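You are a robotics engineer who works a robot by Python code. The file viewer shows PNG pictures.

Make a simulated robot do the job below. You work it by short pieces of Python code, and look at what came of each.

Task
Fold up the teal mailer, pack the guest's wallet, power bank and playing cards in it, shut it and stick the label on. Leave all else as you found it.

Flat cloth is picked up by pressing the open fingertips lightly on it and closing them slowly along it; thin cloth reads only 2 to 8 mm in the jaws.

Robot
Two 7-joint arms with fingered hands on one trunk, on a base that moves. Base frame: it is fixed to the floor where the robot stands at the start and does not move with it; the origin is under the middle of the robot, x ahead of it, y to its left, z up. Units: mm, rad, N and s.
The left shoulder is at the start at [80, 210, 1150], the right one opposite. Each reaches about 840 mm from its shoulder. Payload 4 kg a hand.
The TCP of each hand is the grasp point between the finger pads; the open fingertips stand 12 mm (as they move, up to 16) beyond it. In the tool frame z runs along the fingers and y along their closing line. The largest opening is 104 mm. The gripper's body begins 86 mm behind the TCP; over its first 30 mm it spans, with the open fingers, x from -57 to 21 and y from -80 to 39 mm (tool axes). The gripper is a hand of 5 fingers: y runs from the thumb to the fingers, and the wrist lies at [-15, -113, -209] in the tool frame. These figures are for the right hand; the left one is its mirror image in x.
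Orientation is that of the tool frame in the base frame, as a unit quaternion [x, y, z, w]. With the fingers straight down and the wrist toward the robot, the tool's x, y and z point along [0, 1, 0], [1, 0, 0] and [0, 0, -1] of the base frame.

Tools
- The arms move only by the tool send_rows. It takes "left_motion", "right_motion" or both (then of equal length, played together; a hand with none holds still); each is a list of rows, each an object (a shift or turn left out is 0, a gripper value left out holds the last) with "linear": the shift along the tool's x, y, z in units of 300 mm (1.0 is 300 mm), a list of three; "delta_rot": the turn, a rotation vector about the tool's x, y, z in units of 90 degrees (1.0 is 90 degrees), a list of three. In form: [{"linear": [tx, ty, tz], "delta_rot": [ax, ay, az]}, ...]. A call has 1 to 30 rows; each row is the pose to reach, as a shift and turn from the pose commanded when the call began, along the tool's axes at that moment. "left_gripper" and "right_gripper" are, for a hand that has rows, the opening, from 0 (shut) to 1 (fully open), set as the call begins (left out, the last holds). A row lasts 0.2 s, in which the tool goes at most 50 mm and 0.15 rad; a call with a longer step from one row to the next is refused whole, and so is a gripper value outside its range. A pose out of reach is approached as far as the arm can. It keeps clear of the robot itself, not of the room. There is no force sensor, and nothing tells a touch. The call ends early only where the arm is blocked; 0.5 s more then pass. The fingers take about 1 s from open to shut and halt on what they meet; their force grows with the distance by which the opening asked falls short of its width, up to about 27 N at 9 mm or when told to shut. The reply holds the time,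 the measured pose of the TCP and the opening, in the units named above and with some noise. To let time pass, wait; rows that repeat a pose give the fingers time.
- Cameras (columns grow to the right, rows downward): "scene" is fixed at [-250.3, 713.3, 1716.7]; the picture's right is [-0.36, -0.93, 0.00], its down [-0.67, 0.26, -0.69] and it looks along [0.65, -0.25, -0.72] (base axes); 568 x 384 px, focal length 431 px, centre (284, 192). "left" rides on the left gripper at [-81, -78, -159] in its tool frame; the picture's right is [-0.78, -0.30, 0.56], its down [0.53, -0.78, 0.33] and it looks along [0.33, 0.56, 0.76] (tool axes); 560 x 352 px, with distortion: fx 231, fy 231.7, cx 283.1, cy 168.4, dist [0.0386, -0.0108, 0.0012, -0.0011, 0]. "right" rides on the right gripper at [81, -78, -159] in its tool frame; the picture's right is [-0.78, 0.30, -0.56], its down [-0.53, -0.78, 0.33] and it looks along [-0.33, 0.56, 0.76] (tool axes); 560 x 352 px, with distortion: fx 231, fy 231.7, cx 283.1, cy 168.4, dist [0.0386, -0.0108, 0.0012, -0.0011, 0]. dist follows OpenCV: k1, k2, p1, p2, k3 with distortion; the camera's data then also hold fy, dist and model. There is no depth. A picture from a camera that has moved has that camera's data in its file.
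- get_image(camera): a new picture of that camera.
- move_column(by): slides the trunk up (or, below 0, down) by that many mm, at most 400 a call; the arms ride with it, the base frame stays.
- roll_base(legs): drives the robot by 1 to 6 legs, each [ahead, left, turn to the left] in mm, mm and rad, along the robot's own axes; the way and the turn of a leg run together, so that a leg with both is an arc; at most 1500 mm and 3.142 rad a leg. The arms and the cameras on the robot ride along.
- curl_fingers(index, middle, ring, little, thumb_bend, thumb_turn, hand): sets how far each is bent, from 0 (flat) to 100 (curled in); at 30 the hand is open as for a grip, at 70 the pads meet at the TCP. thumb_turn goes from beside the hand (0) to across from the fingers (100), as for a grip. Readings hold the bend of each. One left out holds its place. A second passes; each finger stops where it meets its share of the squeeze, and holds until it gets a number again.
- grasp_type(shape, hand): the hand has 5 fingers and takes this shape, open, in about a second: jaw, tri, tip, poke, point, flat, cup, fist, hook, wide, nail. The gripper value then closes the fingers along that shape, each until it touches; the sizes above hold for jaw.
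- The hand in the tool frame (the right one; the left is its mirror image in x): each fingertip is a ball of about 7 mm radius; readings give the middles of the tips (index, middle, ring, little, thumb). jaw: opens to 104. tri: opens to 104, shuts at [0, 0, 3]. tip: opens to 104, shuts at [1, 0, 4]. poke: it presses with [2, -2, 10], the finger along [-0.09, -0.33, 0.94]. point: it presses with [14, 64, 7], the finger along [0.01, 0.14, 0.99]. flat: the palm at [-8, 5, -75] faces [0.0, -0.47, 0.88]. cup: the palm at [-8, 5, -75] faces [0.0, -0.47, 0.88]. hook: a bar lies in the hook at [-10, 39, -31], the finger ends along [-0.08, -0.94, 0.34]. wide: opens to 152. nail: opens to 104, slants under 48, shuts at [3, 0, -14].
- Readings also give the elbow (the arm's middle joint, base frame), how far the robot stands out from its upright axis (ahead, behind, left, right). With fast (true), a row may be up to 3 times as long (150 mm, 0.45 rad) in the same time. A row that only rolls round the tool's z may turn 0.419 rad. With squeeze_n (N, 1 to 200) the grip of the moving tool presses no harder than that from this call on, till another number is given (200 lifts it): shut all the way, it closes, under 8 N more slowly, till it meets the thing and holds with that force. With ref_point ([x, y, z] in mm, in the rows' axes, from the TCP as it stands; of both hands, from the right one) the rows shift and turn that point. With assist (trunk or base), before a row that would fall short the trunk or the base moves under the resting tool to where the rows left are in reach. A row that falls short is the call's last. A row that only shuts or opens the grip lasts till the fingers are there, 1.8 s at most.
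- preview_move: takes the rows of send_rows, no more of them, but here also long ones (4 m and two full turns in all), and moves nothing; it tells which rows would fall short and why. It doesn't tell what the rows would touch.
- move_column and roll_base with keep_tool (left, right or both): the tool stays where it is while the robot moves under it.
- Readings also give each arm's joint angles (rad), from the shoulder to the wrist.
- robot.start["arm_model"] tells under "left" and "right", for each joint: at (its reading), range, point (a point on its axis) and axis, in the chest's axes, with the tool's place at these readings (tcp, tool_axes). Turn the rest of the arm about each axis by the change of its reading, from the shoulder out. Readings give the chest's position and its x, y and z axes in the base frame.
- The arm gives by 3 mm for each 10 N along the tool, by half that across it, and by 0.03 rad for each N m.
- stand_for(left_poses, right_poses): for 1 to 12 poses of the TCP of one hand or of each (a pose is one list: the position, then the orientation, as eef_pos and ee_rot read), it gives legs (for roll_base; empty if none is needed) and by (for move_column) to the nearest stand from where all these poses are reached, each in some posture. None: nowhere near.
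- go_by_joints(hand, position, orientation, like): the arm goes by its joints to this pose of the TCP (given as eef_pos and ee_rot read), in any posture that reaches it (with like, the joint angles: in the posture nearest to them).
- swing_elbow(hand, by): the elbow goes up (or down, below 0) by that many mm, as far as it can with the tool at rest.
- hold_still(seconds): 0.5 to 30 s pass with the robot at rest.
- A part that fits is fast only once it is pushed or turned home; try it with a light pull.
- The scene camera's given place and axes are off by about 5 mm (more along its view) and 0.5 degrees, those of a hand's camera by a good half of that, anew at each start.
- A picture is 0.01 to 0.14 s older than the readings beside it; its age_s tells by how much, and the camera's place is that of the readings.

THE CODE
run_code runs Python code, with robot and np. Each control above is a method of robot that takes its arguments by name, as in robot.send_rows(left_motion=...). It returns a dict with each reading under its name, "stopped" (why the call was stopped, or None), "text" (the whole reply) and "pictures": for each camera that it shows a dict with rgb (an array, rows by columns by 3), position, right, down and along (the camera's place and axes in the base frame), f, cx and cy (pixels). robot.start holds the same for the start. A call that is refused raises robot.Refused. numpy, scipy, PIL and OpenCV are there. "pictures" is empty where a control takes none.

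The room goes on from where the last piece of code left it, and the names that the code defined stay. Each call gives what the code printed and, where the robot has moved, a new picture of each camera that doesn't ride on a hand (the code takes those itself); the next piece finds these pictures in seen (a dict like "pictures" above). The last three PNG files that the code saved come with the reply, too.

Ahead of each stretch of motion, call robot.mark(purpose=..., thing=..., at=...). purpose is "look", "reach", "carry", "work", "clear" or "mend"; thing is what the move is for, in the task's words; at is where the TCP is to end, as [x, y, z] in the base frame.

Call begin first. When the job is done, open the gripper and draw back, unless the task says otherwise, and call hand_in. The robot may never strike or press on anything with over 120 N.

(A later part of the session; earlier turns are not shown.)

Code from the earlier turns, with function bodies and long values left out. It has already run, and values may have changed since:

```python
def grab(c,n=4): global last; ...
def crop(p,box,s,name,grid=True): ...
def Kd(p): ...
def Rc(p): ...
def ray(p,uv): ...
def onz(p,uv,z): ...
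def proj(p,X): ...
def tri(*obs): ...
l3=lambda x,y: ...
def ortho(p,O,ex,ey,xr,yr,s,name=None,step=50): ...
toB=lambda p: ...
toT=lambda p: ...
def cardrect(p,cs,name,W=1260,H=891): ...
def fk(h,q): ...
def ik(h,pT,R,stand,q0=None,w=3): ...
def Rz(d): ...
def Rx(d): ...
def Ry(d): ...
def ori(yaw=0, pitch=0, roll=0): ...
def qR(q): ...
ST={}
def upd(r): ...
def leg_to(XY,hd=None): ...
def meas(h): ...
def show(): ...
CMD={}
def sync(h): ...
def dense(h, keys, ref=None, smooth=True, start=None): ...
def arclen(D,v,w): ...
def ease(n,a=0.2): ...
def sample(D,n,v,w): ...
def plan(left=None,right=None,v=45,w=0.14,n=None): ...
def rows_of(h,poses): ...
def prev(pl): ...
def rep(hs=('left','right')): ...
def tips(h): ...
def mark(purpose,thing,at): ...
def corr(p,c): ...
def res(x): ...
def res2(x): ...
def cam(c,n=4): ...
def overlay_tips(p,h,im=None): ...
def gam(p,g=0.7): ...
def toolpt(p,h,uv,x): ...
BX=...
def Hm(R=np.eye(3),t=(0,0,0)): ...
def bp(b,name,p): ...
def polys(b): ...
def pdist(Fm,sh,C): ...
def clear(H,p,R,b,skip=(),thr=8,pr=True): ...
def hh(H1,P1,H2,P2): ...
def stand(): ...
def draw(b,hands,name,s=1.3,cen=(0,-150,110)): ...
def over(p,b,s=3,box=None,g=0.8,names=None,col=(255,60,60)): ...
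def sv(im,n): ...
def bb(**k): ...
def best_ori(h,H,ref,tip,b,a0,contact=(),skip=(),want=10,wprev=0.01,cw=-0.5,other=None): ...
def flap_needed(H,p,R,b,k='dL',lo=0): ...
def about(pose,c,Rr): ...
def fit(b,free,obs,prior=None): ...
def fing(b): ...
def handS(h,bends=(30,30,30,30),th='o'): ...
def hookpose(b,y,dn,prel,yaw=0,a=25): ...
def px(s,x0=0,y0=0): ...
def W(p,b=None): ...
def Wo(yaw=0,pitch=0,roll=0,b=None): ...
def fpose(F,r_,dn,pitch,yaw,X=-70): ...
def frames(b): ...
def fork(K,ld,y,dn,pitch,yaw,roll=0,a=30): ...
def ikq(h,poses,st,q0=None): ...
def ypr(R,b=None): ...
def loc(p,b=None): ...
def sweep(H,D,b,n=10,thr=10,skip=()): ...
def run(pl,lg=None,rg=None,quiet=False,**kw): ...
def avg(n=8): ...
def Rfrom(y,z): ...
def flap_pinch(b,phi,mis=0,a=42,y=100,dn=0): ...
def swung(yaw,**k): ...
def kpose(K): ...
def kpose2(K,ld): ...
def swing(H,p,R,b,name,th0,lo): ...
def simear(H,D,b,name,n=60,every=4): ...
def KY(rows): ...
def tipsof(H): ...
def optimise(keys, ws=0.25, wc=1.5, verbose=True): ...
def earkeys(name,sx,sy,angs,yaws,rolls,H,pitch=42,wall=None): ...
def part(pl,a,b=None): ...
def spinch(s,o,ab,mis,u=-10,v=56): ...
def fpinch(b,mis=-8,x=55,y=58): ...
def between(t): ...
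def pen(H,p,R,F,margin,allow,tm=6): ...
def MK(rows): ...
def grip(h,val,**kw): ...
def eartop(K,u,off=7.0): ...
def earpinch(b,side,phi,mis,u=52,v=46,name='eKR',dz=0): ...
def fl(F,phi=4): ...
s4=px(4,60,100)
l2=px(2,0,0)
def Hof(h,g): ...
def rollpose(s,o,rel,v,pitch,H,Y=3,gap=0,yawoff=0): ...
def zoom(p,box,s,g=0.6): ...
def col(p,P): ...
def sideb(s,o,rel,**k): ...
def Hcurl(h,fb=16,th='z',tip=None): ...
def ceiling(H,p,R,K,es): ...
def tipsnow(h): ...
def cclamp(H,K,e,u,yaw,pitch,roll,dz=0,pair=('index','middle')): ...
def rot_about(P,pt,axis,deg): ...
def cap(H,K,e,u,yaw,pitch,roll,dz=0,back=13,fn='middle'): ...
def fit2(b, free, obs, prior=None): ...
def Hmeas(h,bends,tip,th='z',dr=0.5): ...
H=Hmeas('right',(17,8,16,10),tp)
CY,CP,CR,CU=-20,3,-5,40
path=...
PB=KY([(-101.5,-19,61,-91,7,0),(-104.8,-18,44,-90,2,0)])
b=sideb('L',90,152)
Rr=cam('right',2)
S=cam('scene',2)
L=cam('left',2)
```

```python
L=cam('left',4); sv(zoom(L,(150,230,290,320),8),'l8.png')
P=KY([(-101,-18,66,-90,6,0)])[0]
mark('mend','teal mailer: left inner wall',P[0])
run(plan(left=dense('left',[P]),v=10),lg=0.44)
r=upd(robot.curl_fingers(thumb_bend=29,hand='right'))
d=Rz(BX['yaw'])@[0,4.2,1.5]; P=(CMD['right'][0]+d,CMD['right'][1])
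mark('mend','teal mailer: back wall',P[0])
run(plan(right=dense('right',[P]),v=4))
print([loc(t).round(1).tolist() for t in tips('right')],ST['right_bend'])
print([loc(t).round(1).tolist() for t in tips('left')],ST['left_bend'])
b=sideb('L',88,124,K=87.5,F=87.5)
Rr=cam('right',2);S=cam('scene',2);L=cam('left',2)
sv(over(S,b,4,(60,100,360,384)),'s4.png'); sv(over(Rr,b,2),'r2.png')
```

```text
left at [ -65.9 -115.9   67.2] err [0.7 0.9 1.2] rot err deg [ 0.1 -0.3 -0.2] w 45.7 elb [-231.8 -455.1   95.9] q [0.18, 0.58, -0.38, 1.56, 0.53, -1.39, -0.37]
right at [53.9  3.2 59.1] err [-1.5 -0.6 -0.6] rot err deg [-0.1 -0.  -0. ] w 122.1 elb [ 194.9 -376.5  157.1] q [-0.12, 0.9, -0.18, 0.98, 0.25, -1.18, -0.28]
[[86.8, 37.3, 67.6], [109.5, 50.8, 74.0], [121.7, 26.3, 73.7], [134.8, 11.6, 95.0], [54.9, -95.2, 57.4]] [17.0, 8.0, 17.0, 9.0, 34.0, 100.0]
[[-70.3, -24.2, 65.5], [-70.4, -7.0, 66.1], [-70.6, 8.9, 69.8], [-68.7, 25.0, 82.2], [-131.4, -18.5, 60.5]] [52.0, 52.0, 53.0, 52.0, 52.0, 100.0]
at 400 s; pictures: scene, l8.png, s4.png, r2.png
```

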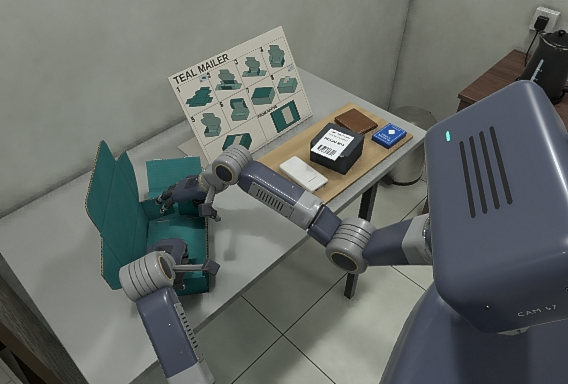

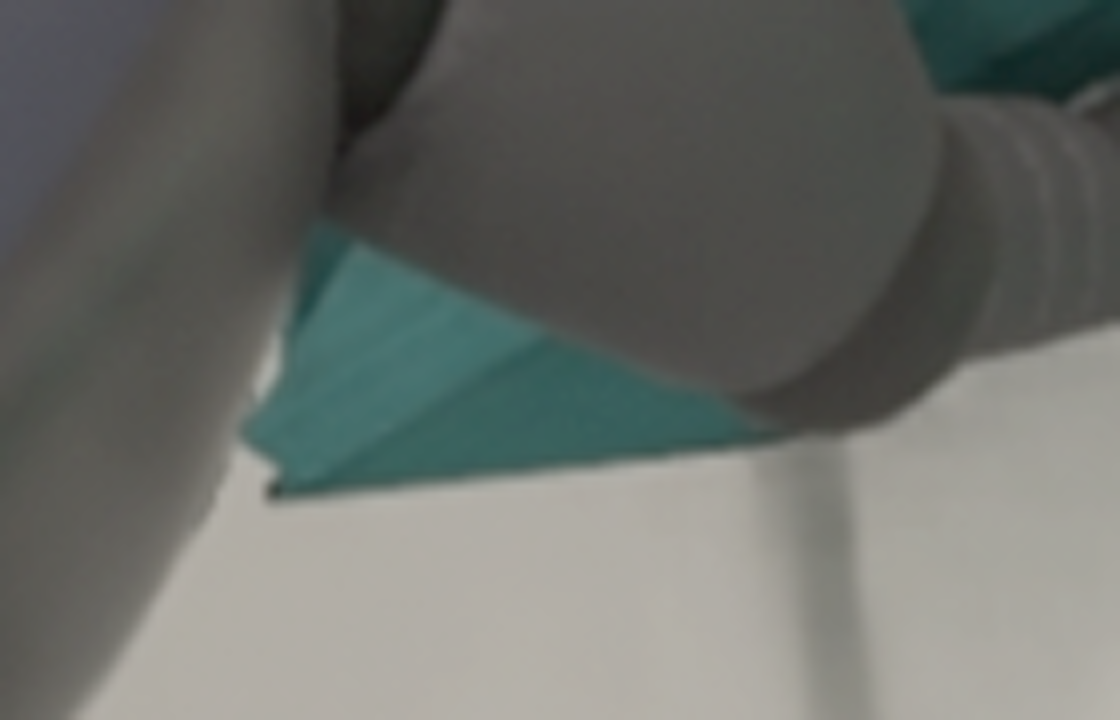

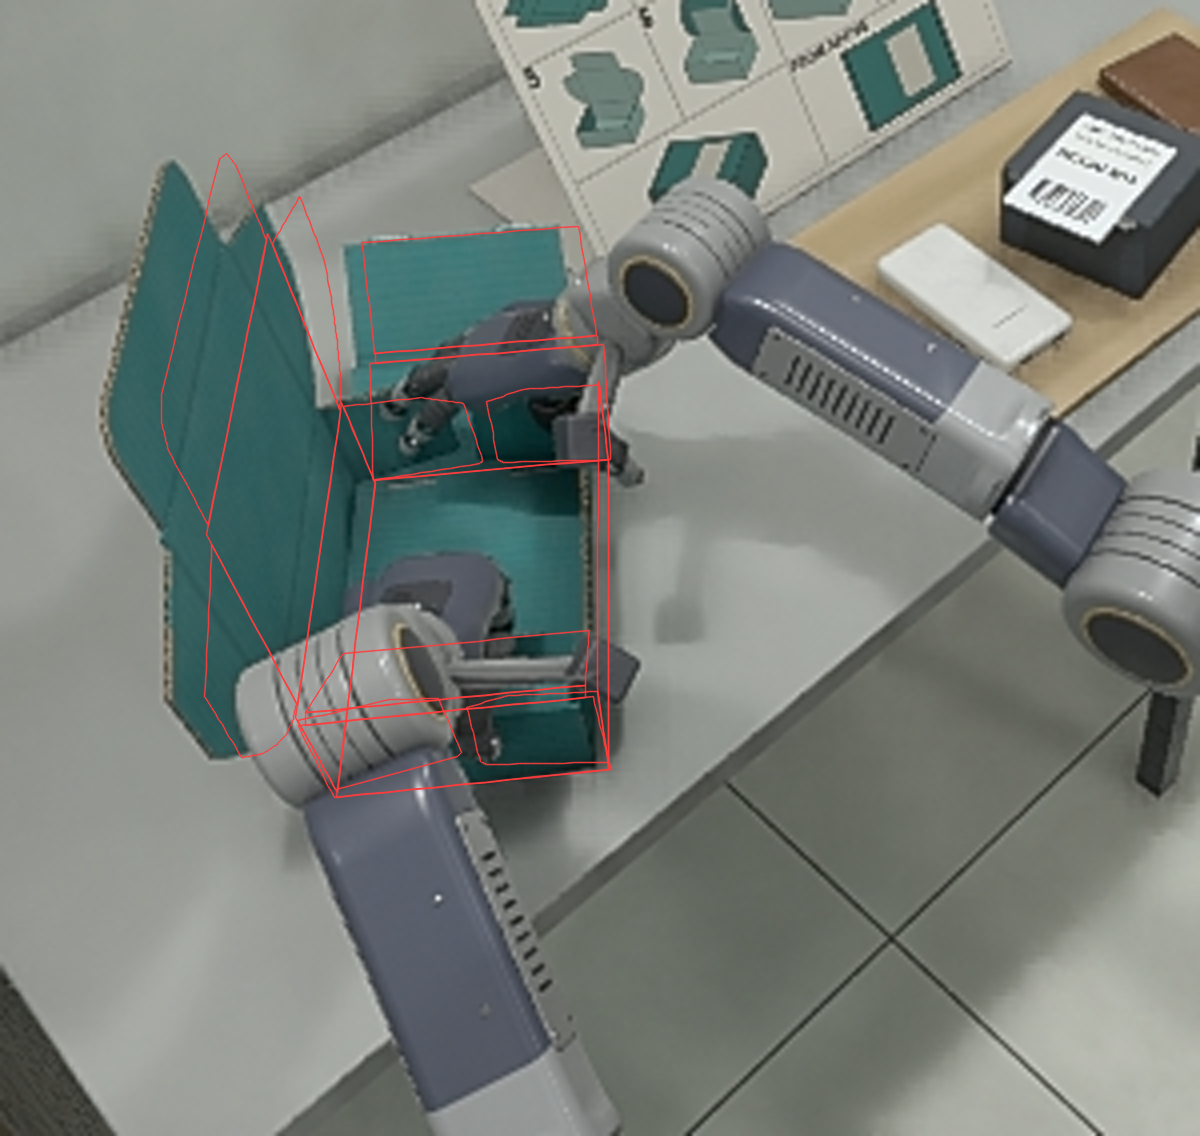

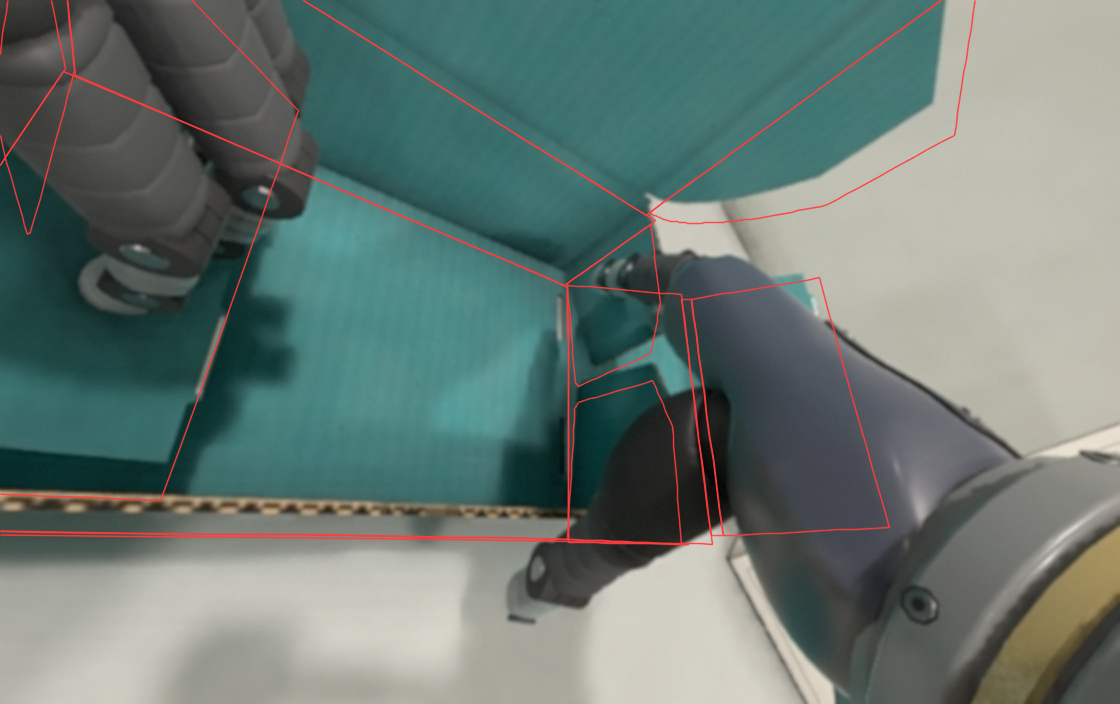

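```python
Rr=cam('right',6);L=cam('left',6)
obs=[(S,'iR',(-70.5,77),s4(343,246)),(S,'iR',(70.5,77),s4(558,227)),(S,'dR',(70,117),s4(262,203)),(S,'dL',(-70,117),s4(166,702)),(S,'oL',(-76,0),s4(593,767)),(Rr,'floor',(114,75.6),l2(565,270)),(Rr,'K',(114,78),l2(654,203)),(Rr,'eKR',(70.5,4.5),l2(595,365)),(Rr,'eFR',(-72,61),l2(658,363)),(Rr,'iL',(-70.5,77),l2(168,462)),(Rr,'dR',(70,63),l2(933,103))]
b=fit2(bb(K=83,F=87),['x','y','yaw','K','F','eKR','lid','relL'],obs)
sv(over(S,b,4,(60,100,360,384)),'s4.png'); sv(over(L,b,2),'l2.png'); sv(over(Rr,b,2),'r2.png')
print([loc(t,b).round(1).tolist() for t in tips('right')]); print([loc(t,b).round(1).tolist() for t in tips('left')])
```

```text
{'x': -23.7, 'y': -18.8, 'yaw': 51.9, 'K': 86.7, 'F': 84.5, 'eKR': 76.8, 'lid': -3.4, 'relL': 127.8} rms 12.48
[[85.0, 25.5, 67.6], [108.0, 38.6, 74.0], [119.8, 13.9, 73.7], [132.6, -1.0, 95.0], [50.9, -106.5, 57.4]]
[[-73.1, -33.4, 65.5], [-72.8, -16.2, 66.1], [-72.8, -0.3, 69.8], [-70.6, 15.8, 82.2], [-134.1, -26.7, 60.5]]
at 400 s; pictures: s4.png, l2.png, r2.png
```

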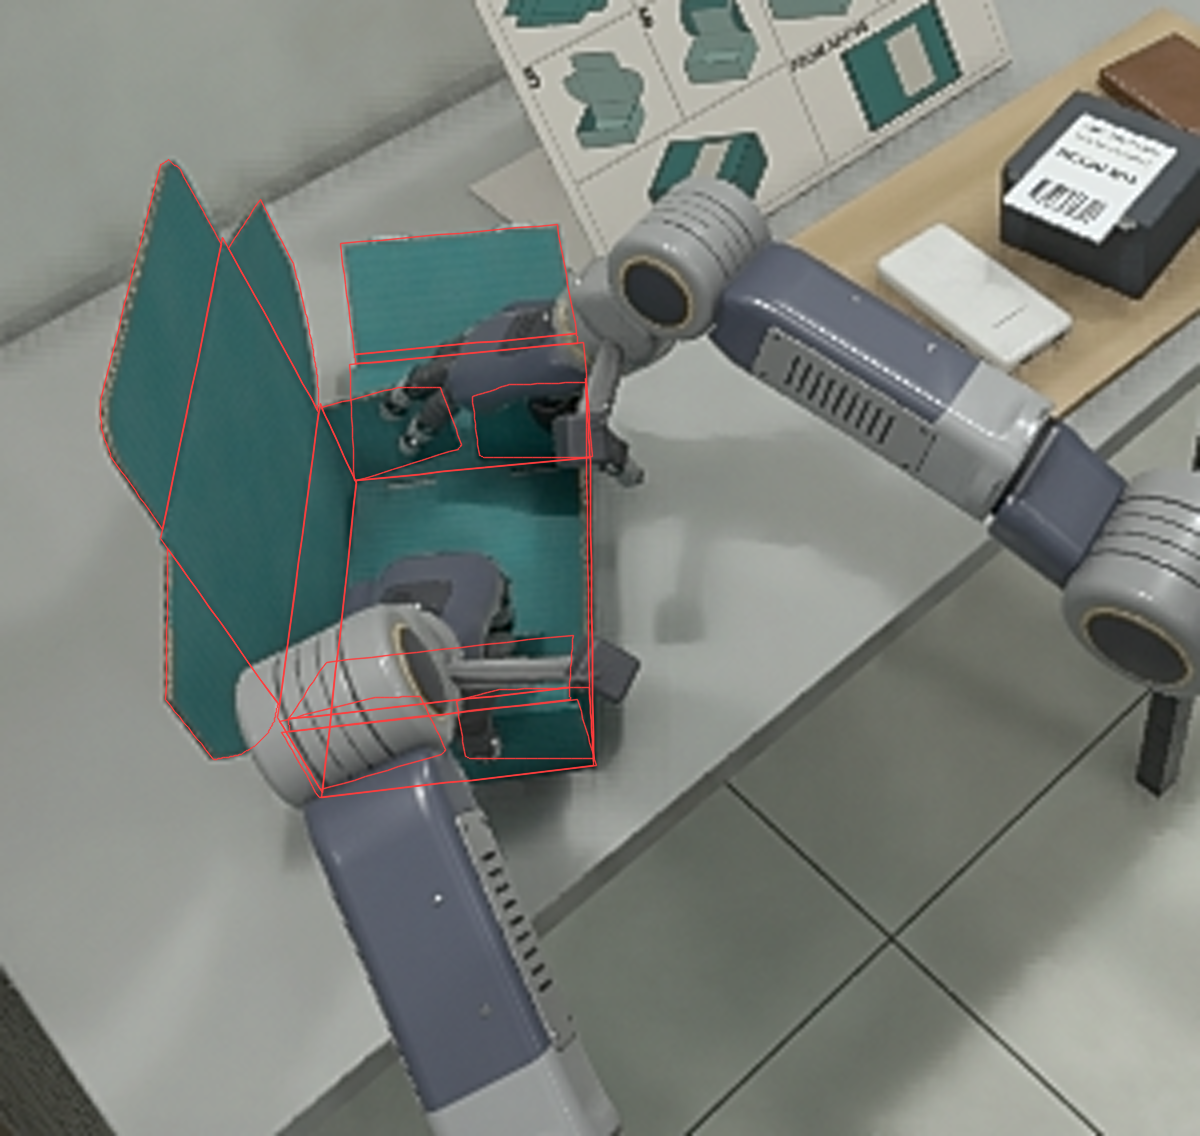

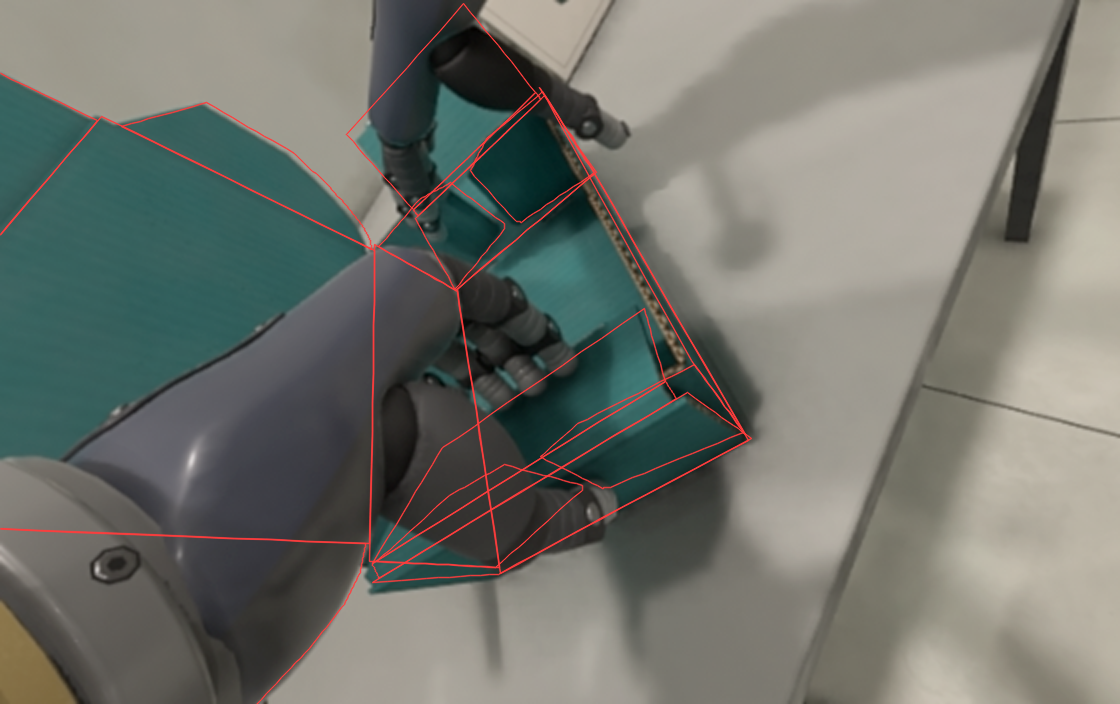

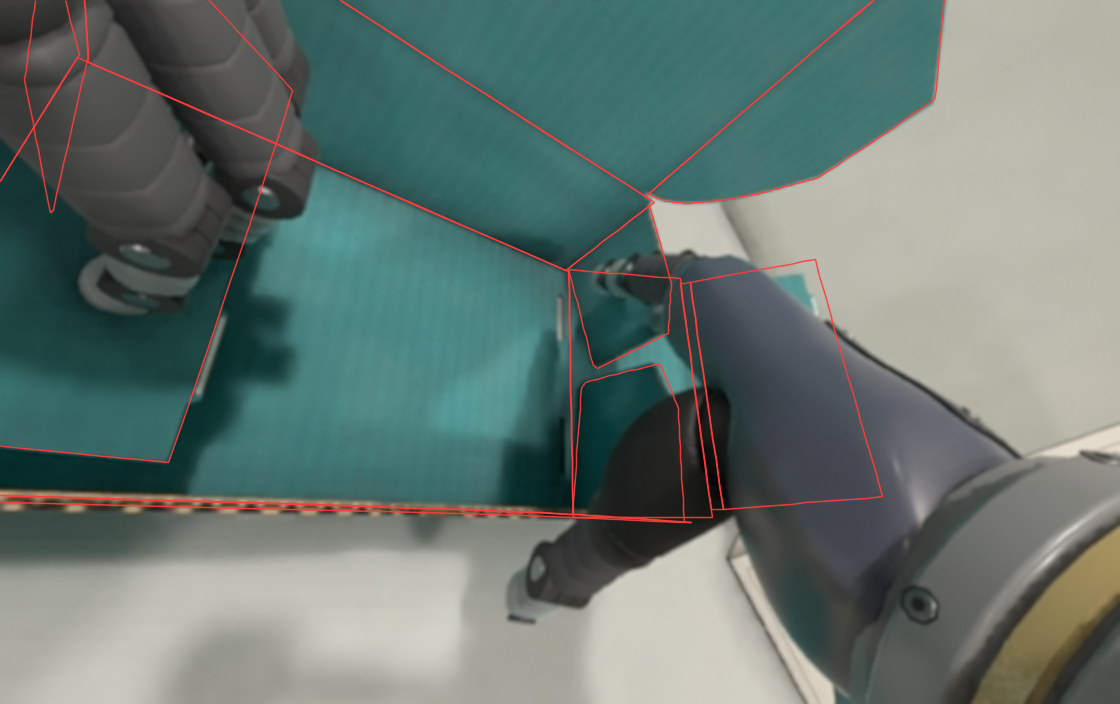

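```python
BX.update(b); print(loc(CMD['left'][0]),ypr(CMD['left'][1],BX))
P=KY([(-105.5,-26.5,57,-90.5,2,0)])[0]
mark('work','teal mailer: left inner wall',P[0])
run(plan(left=dense('left',[P]),v=4,w=0.04,n=4),lg=0.25)
print([loc(t).round(1).tolist() for t in tips('left')],ST['left_bend'])
b=sideb('L',90,153,K=89,F=88)
Rr=cam('right',3);S=cam('scene',3);L=cam('left',3)
sv(over(S,b,4,(60,100,360,384)),'s4.png'); sv(over(Rr,b,2),'r2.png'); sv(over(L,b,2),'l2.png')
```

```text
[-103.6  -26.7   66. ] [-90.9   6.    0. ]
left at [ -67.4 -117.9   57.9] err [0.4 0.3 0.9] rot err deg [-0.1 -0.   0.2] w 36.2 elb [-229.2 -447.1  103. ] q [0.16, 0.61, -0.4, 1.52, 0.5, -1.43, -0.33]
[[-81.4, -32.6, 54.7], [-79.7, -16.3, 55.4], [-83.8, 1.3, 58.1], [-82.0, 16.5, 69.6], [-128.9, -26.7, 55.0]] [57.0, 56.0, 60.0, 60.0, 56.0, 100.0]
at 402 s; pictures: scene, s4.png, r2.png, l2.png
```

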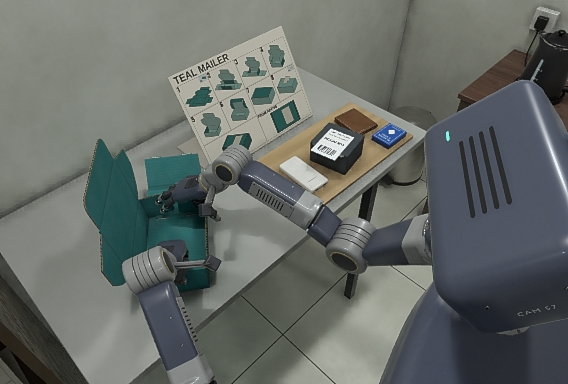

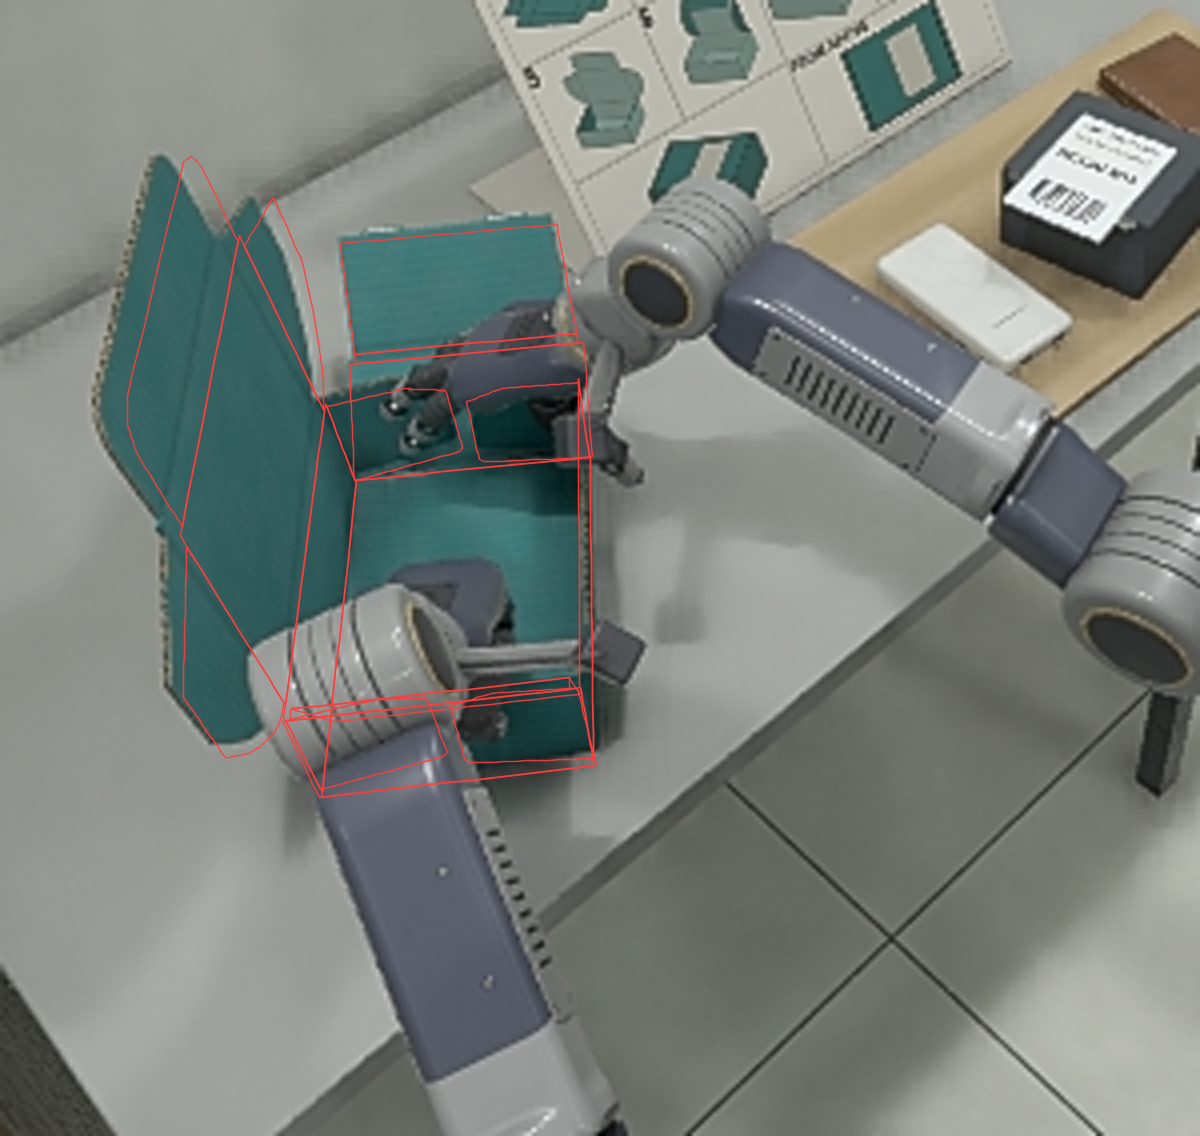

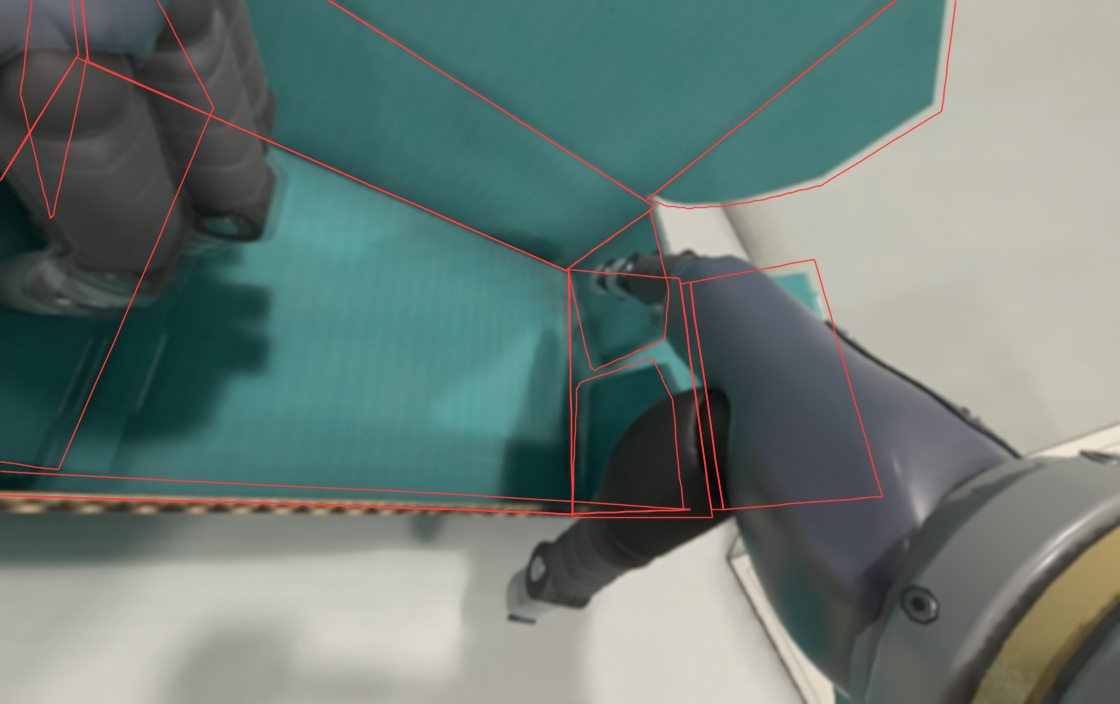

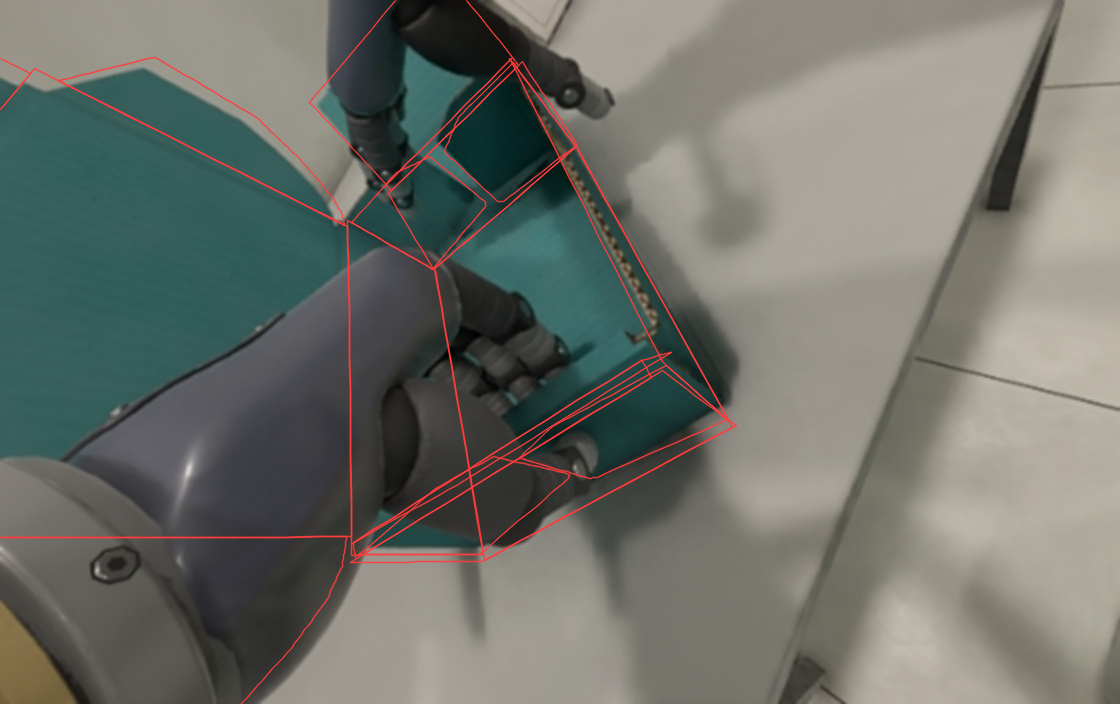

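```python
Rr=cam('right',6);S=cam('scene',6);L=cam('left',6)
P_,Tt=tipsnow('left'); print(Tt.round(1),[loc(t).round(1).tolist() for t in P_])
obs=[(S,'iR',(-70.5,77),s4(338,237)),(S,'iR',(70.5,77),s4(551,215)),(S,'dR',(70,117),s4(251,197)),(S,'dL',(-70,117),s4(165,684)),(S,'oL',(-76,0),s4(592,753)),(L,'oL',(-76,0),l2(729,398)),(L,'F',(115,79),l2(657,327)),(L,'K',(-114,78),l2(338,212))]
b=fit2(sideb('L',90,160),['x','y','yaw','K','F'],obs[:-1])
sv(over(S,b,4,(60,100,360,384)),'s4.png'); sv(over(Rr,b,2),'r2.png'); sv(zoom(L,(230,110,400,260),7),'l7.png')
```

```text
[[ -6.4  17.6   2.9]
 [ 10.3  18.5   1.9]
 [ 26.1  19.7  -0. ]
 [ 43.1  17.8 -12.1]
 [ -1.   -9.6   1. ]] [[-87.9, -33.1, 54.7], [-86.9, -16.3, 55.7], [-85.6, -0.6, 57.7], [-87.7, 16.4, 69.7], [-115.1, -27.4, 55.7]]
{'x': -15.5, 'y': -12.4, 'yaw': 53.1, 'K': 84.6, 'F': 88.8} rms 0.77
at 402 s; pictures: scene, s4.png, r2.png, l7.png
```

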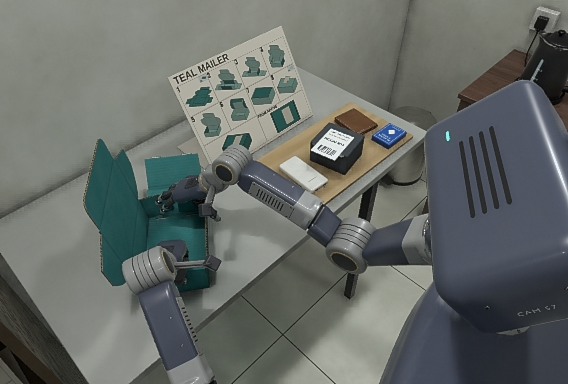

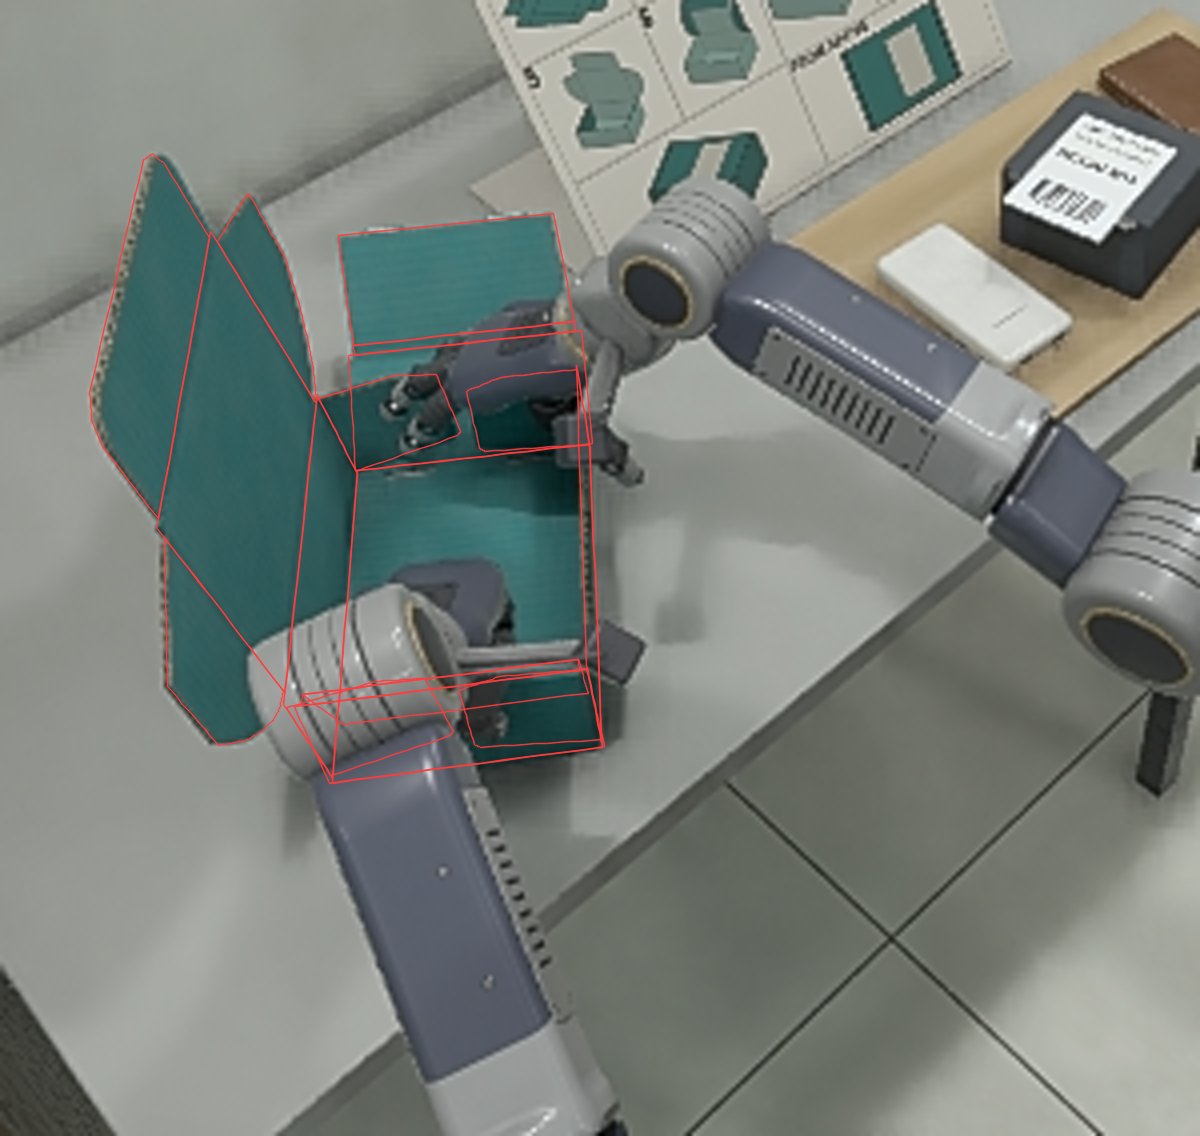

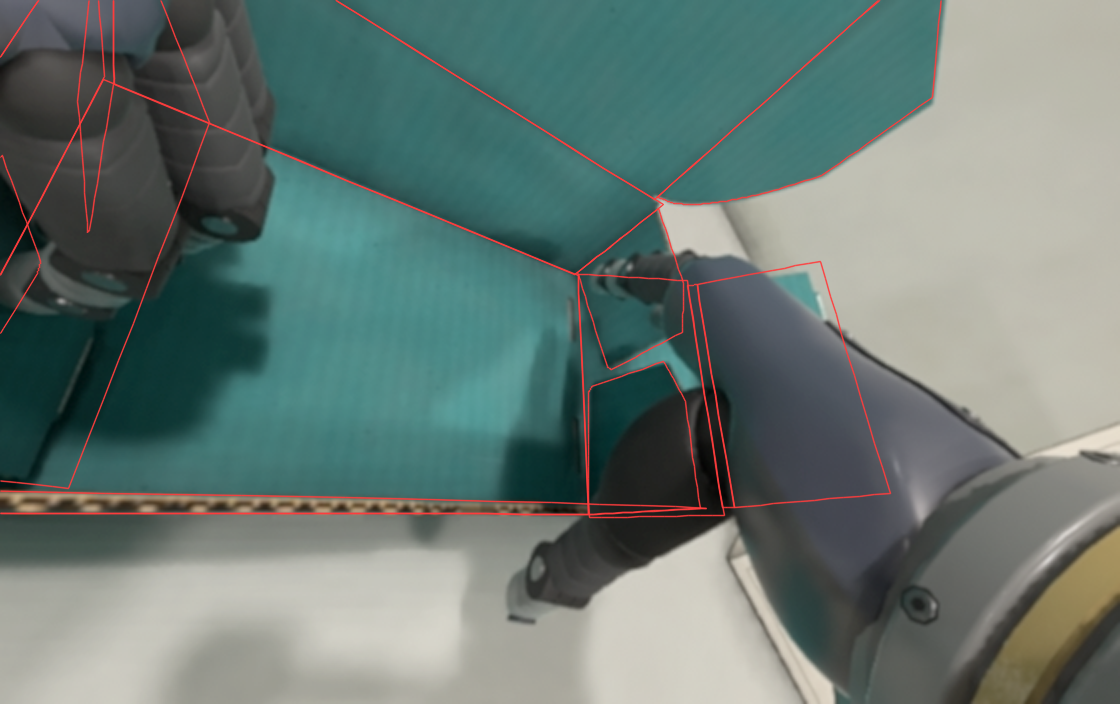

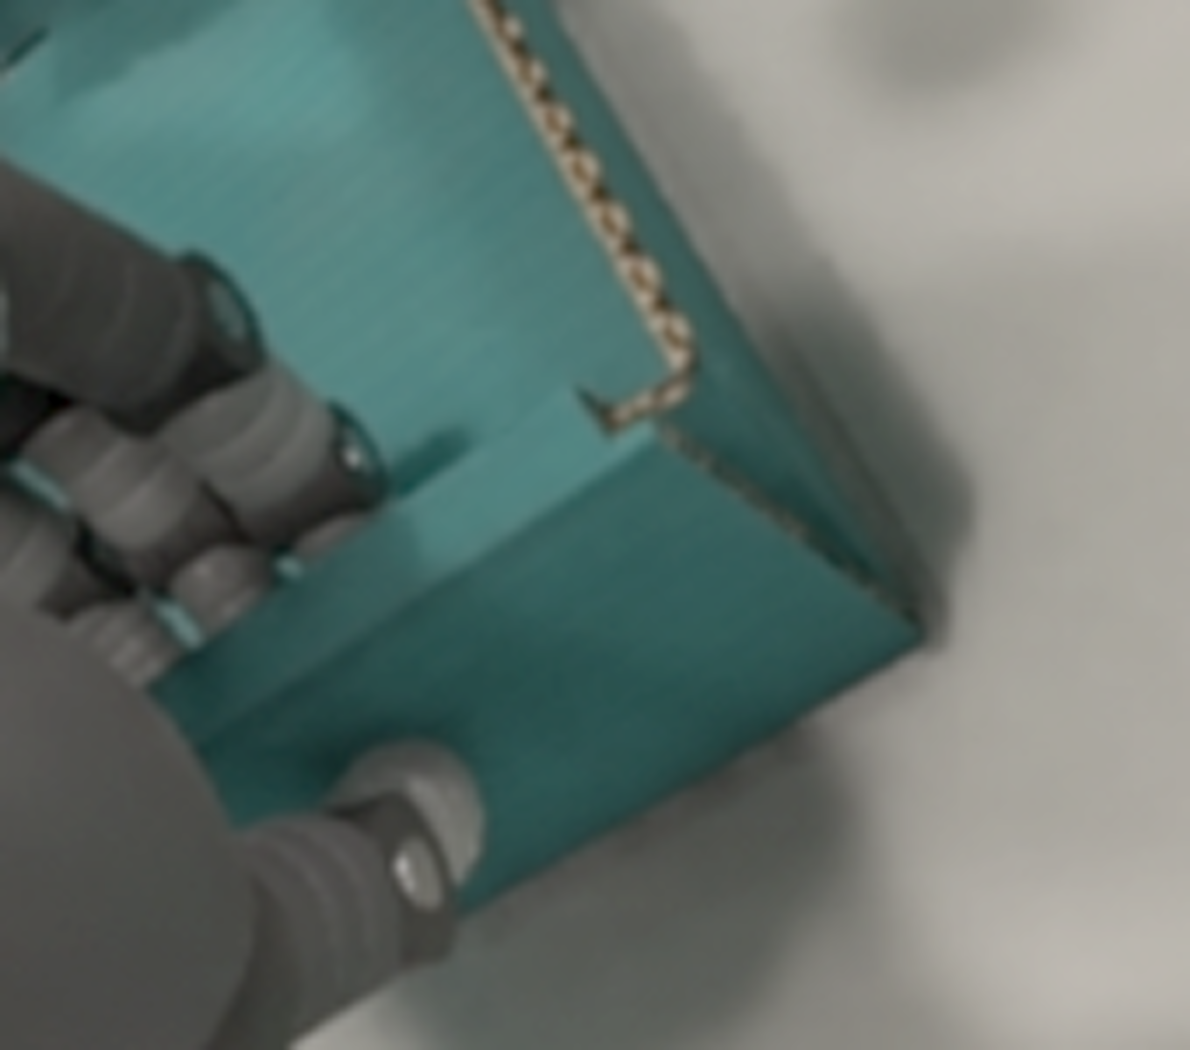

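```python
p,R=CMD['left']; P=(p+Rz(BX['yaw'])@[2,0,-4],Wo(-89.5,0,0))
BX.update(b)
mark('work','teal mailer: left tabs',P[0])
r=run(plan(left=dense('left',[P]),v=2,w=0.02,n=5),lg=0.0)
print(r['text'][:1500])
print([loc(t).round(1).tolist() for t in tips('left')],ST['left_bend'])
b=sideb('L',90,180)
Rr=cam('right',5);S=cam('scene',3);L=cam('left',5)
sv(over(S,b,4,(60,100,360,384)),'s4.png'); sv(zoom(Rr,(0,100,140,270),7,0.5),'r7.png'); sv(zoom(L,(230,110,400,260),7),'l7.png')
```

```text
left at [ -65.7 -116.5   54.4] err [0.9 0.1 1.4] rot err deg [ 0.1 -0.2 -0.2] w 10.5 elb [-227.5 -440.2  105.1] q [0.15, 0.63, -0.41, 1.49, 0.48, -1.45, -0.31]
t: 403.4
left_eef_pos: [325.9, 732.3, 895.7]
left_ee_rot: [0.786, 0.619, 0.0, 0.002]
left_width: 10.5
left_shape: jaw
left_bend: [68.0, 68.0, 68.0, 69.0, 67.0, 100.0]
left_fingertips: [[-3.3, 10.5, 3.0], [11.0, 11.4, 3.3], [26.7, 12.2, -0.9], [43.1, 11.1, -11.7], [-0.6, -6.6, 0.8]]
left_joint angles: [0.15, 0.628, -0.407, 1.494, 0.48, -1.449, -0.311]
left_elbow: [-35.7, 747.1, 946.4]
right_eef_pos: [484.2, 672.1, 900.4]
right_ee_rot: [0.302, 0.952, 0.011, 0.049]
right_width: 122.1
right_shape: fingers
right_bend: [17.0, 8.0, 16.0, 9.0, 34.0, 100.0]
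right_fingertips: [[7.5, 75.7, -5.4], [-9.6, 96.5, -9.2], [-30.4, 79.6, -8.5], [-48.7, 69.6, -28.3], [-8.2, -60.0, -0.6]]
right_joint angles: [-0.124, 0.901, -0.182, 0.983, 0.248, -1.175, -0.283]
right_elbow: [195.7, 388.0, 998.4]
left joints allow a turn about the tool's z of: [1.92, -2.094]
trunk travel left (down, up): [-575.0, 265.0]
robot x, y, heading: [-155.7, 426.1, 0.43]
stands out: [782.0, 270.0, 300.0, 282.0]
chest position: [-152.8, 430.9, 1199.8]
chest axes: [[0.9093, 0.4161, -0.0032], [-0.4161, 0.9093, -0.0002], [0.0028, 0.0015, 1.0]]
[[-103.0, -25.8, 51.4], [-101.9, -11.5, 51.1], [-100.8, 4.2, 55.3], [-101.7, 20.6, 66.0], [-120.0, -22.8, 53.6]] [68.0, 68.0, 68.0, 69.0, 67.0, 100.0]
at 403 s; pictures: scene, s4.png, r7.png, l7.png
```

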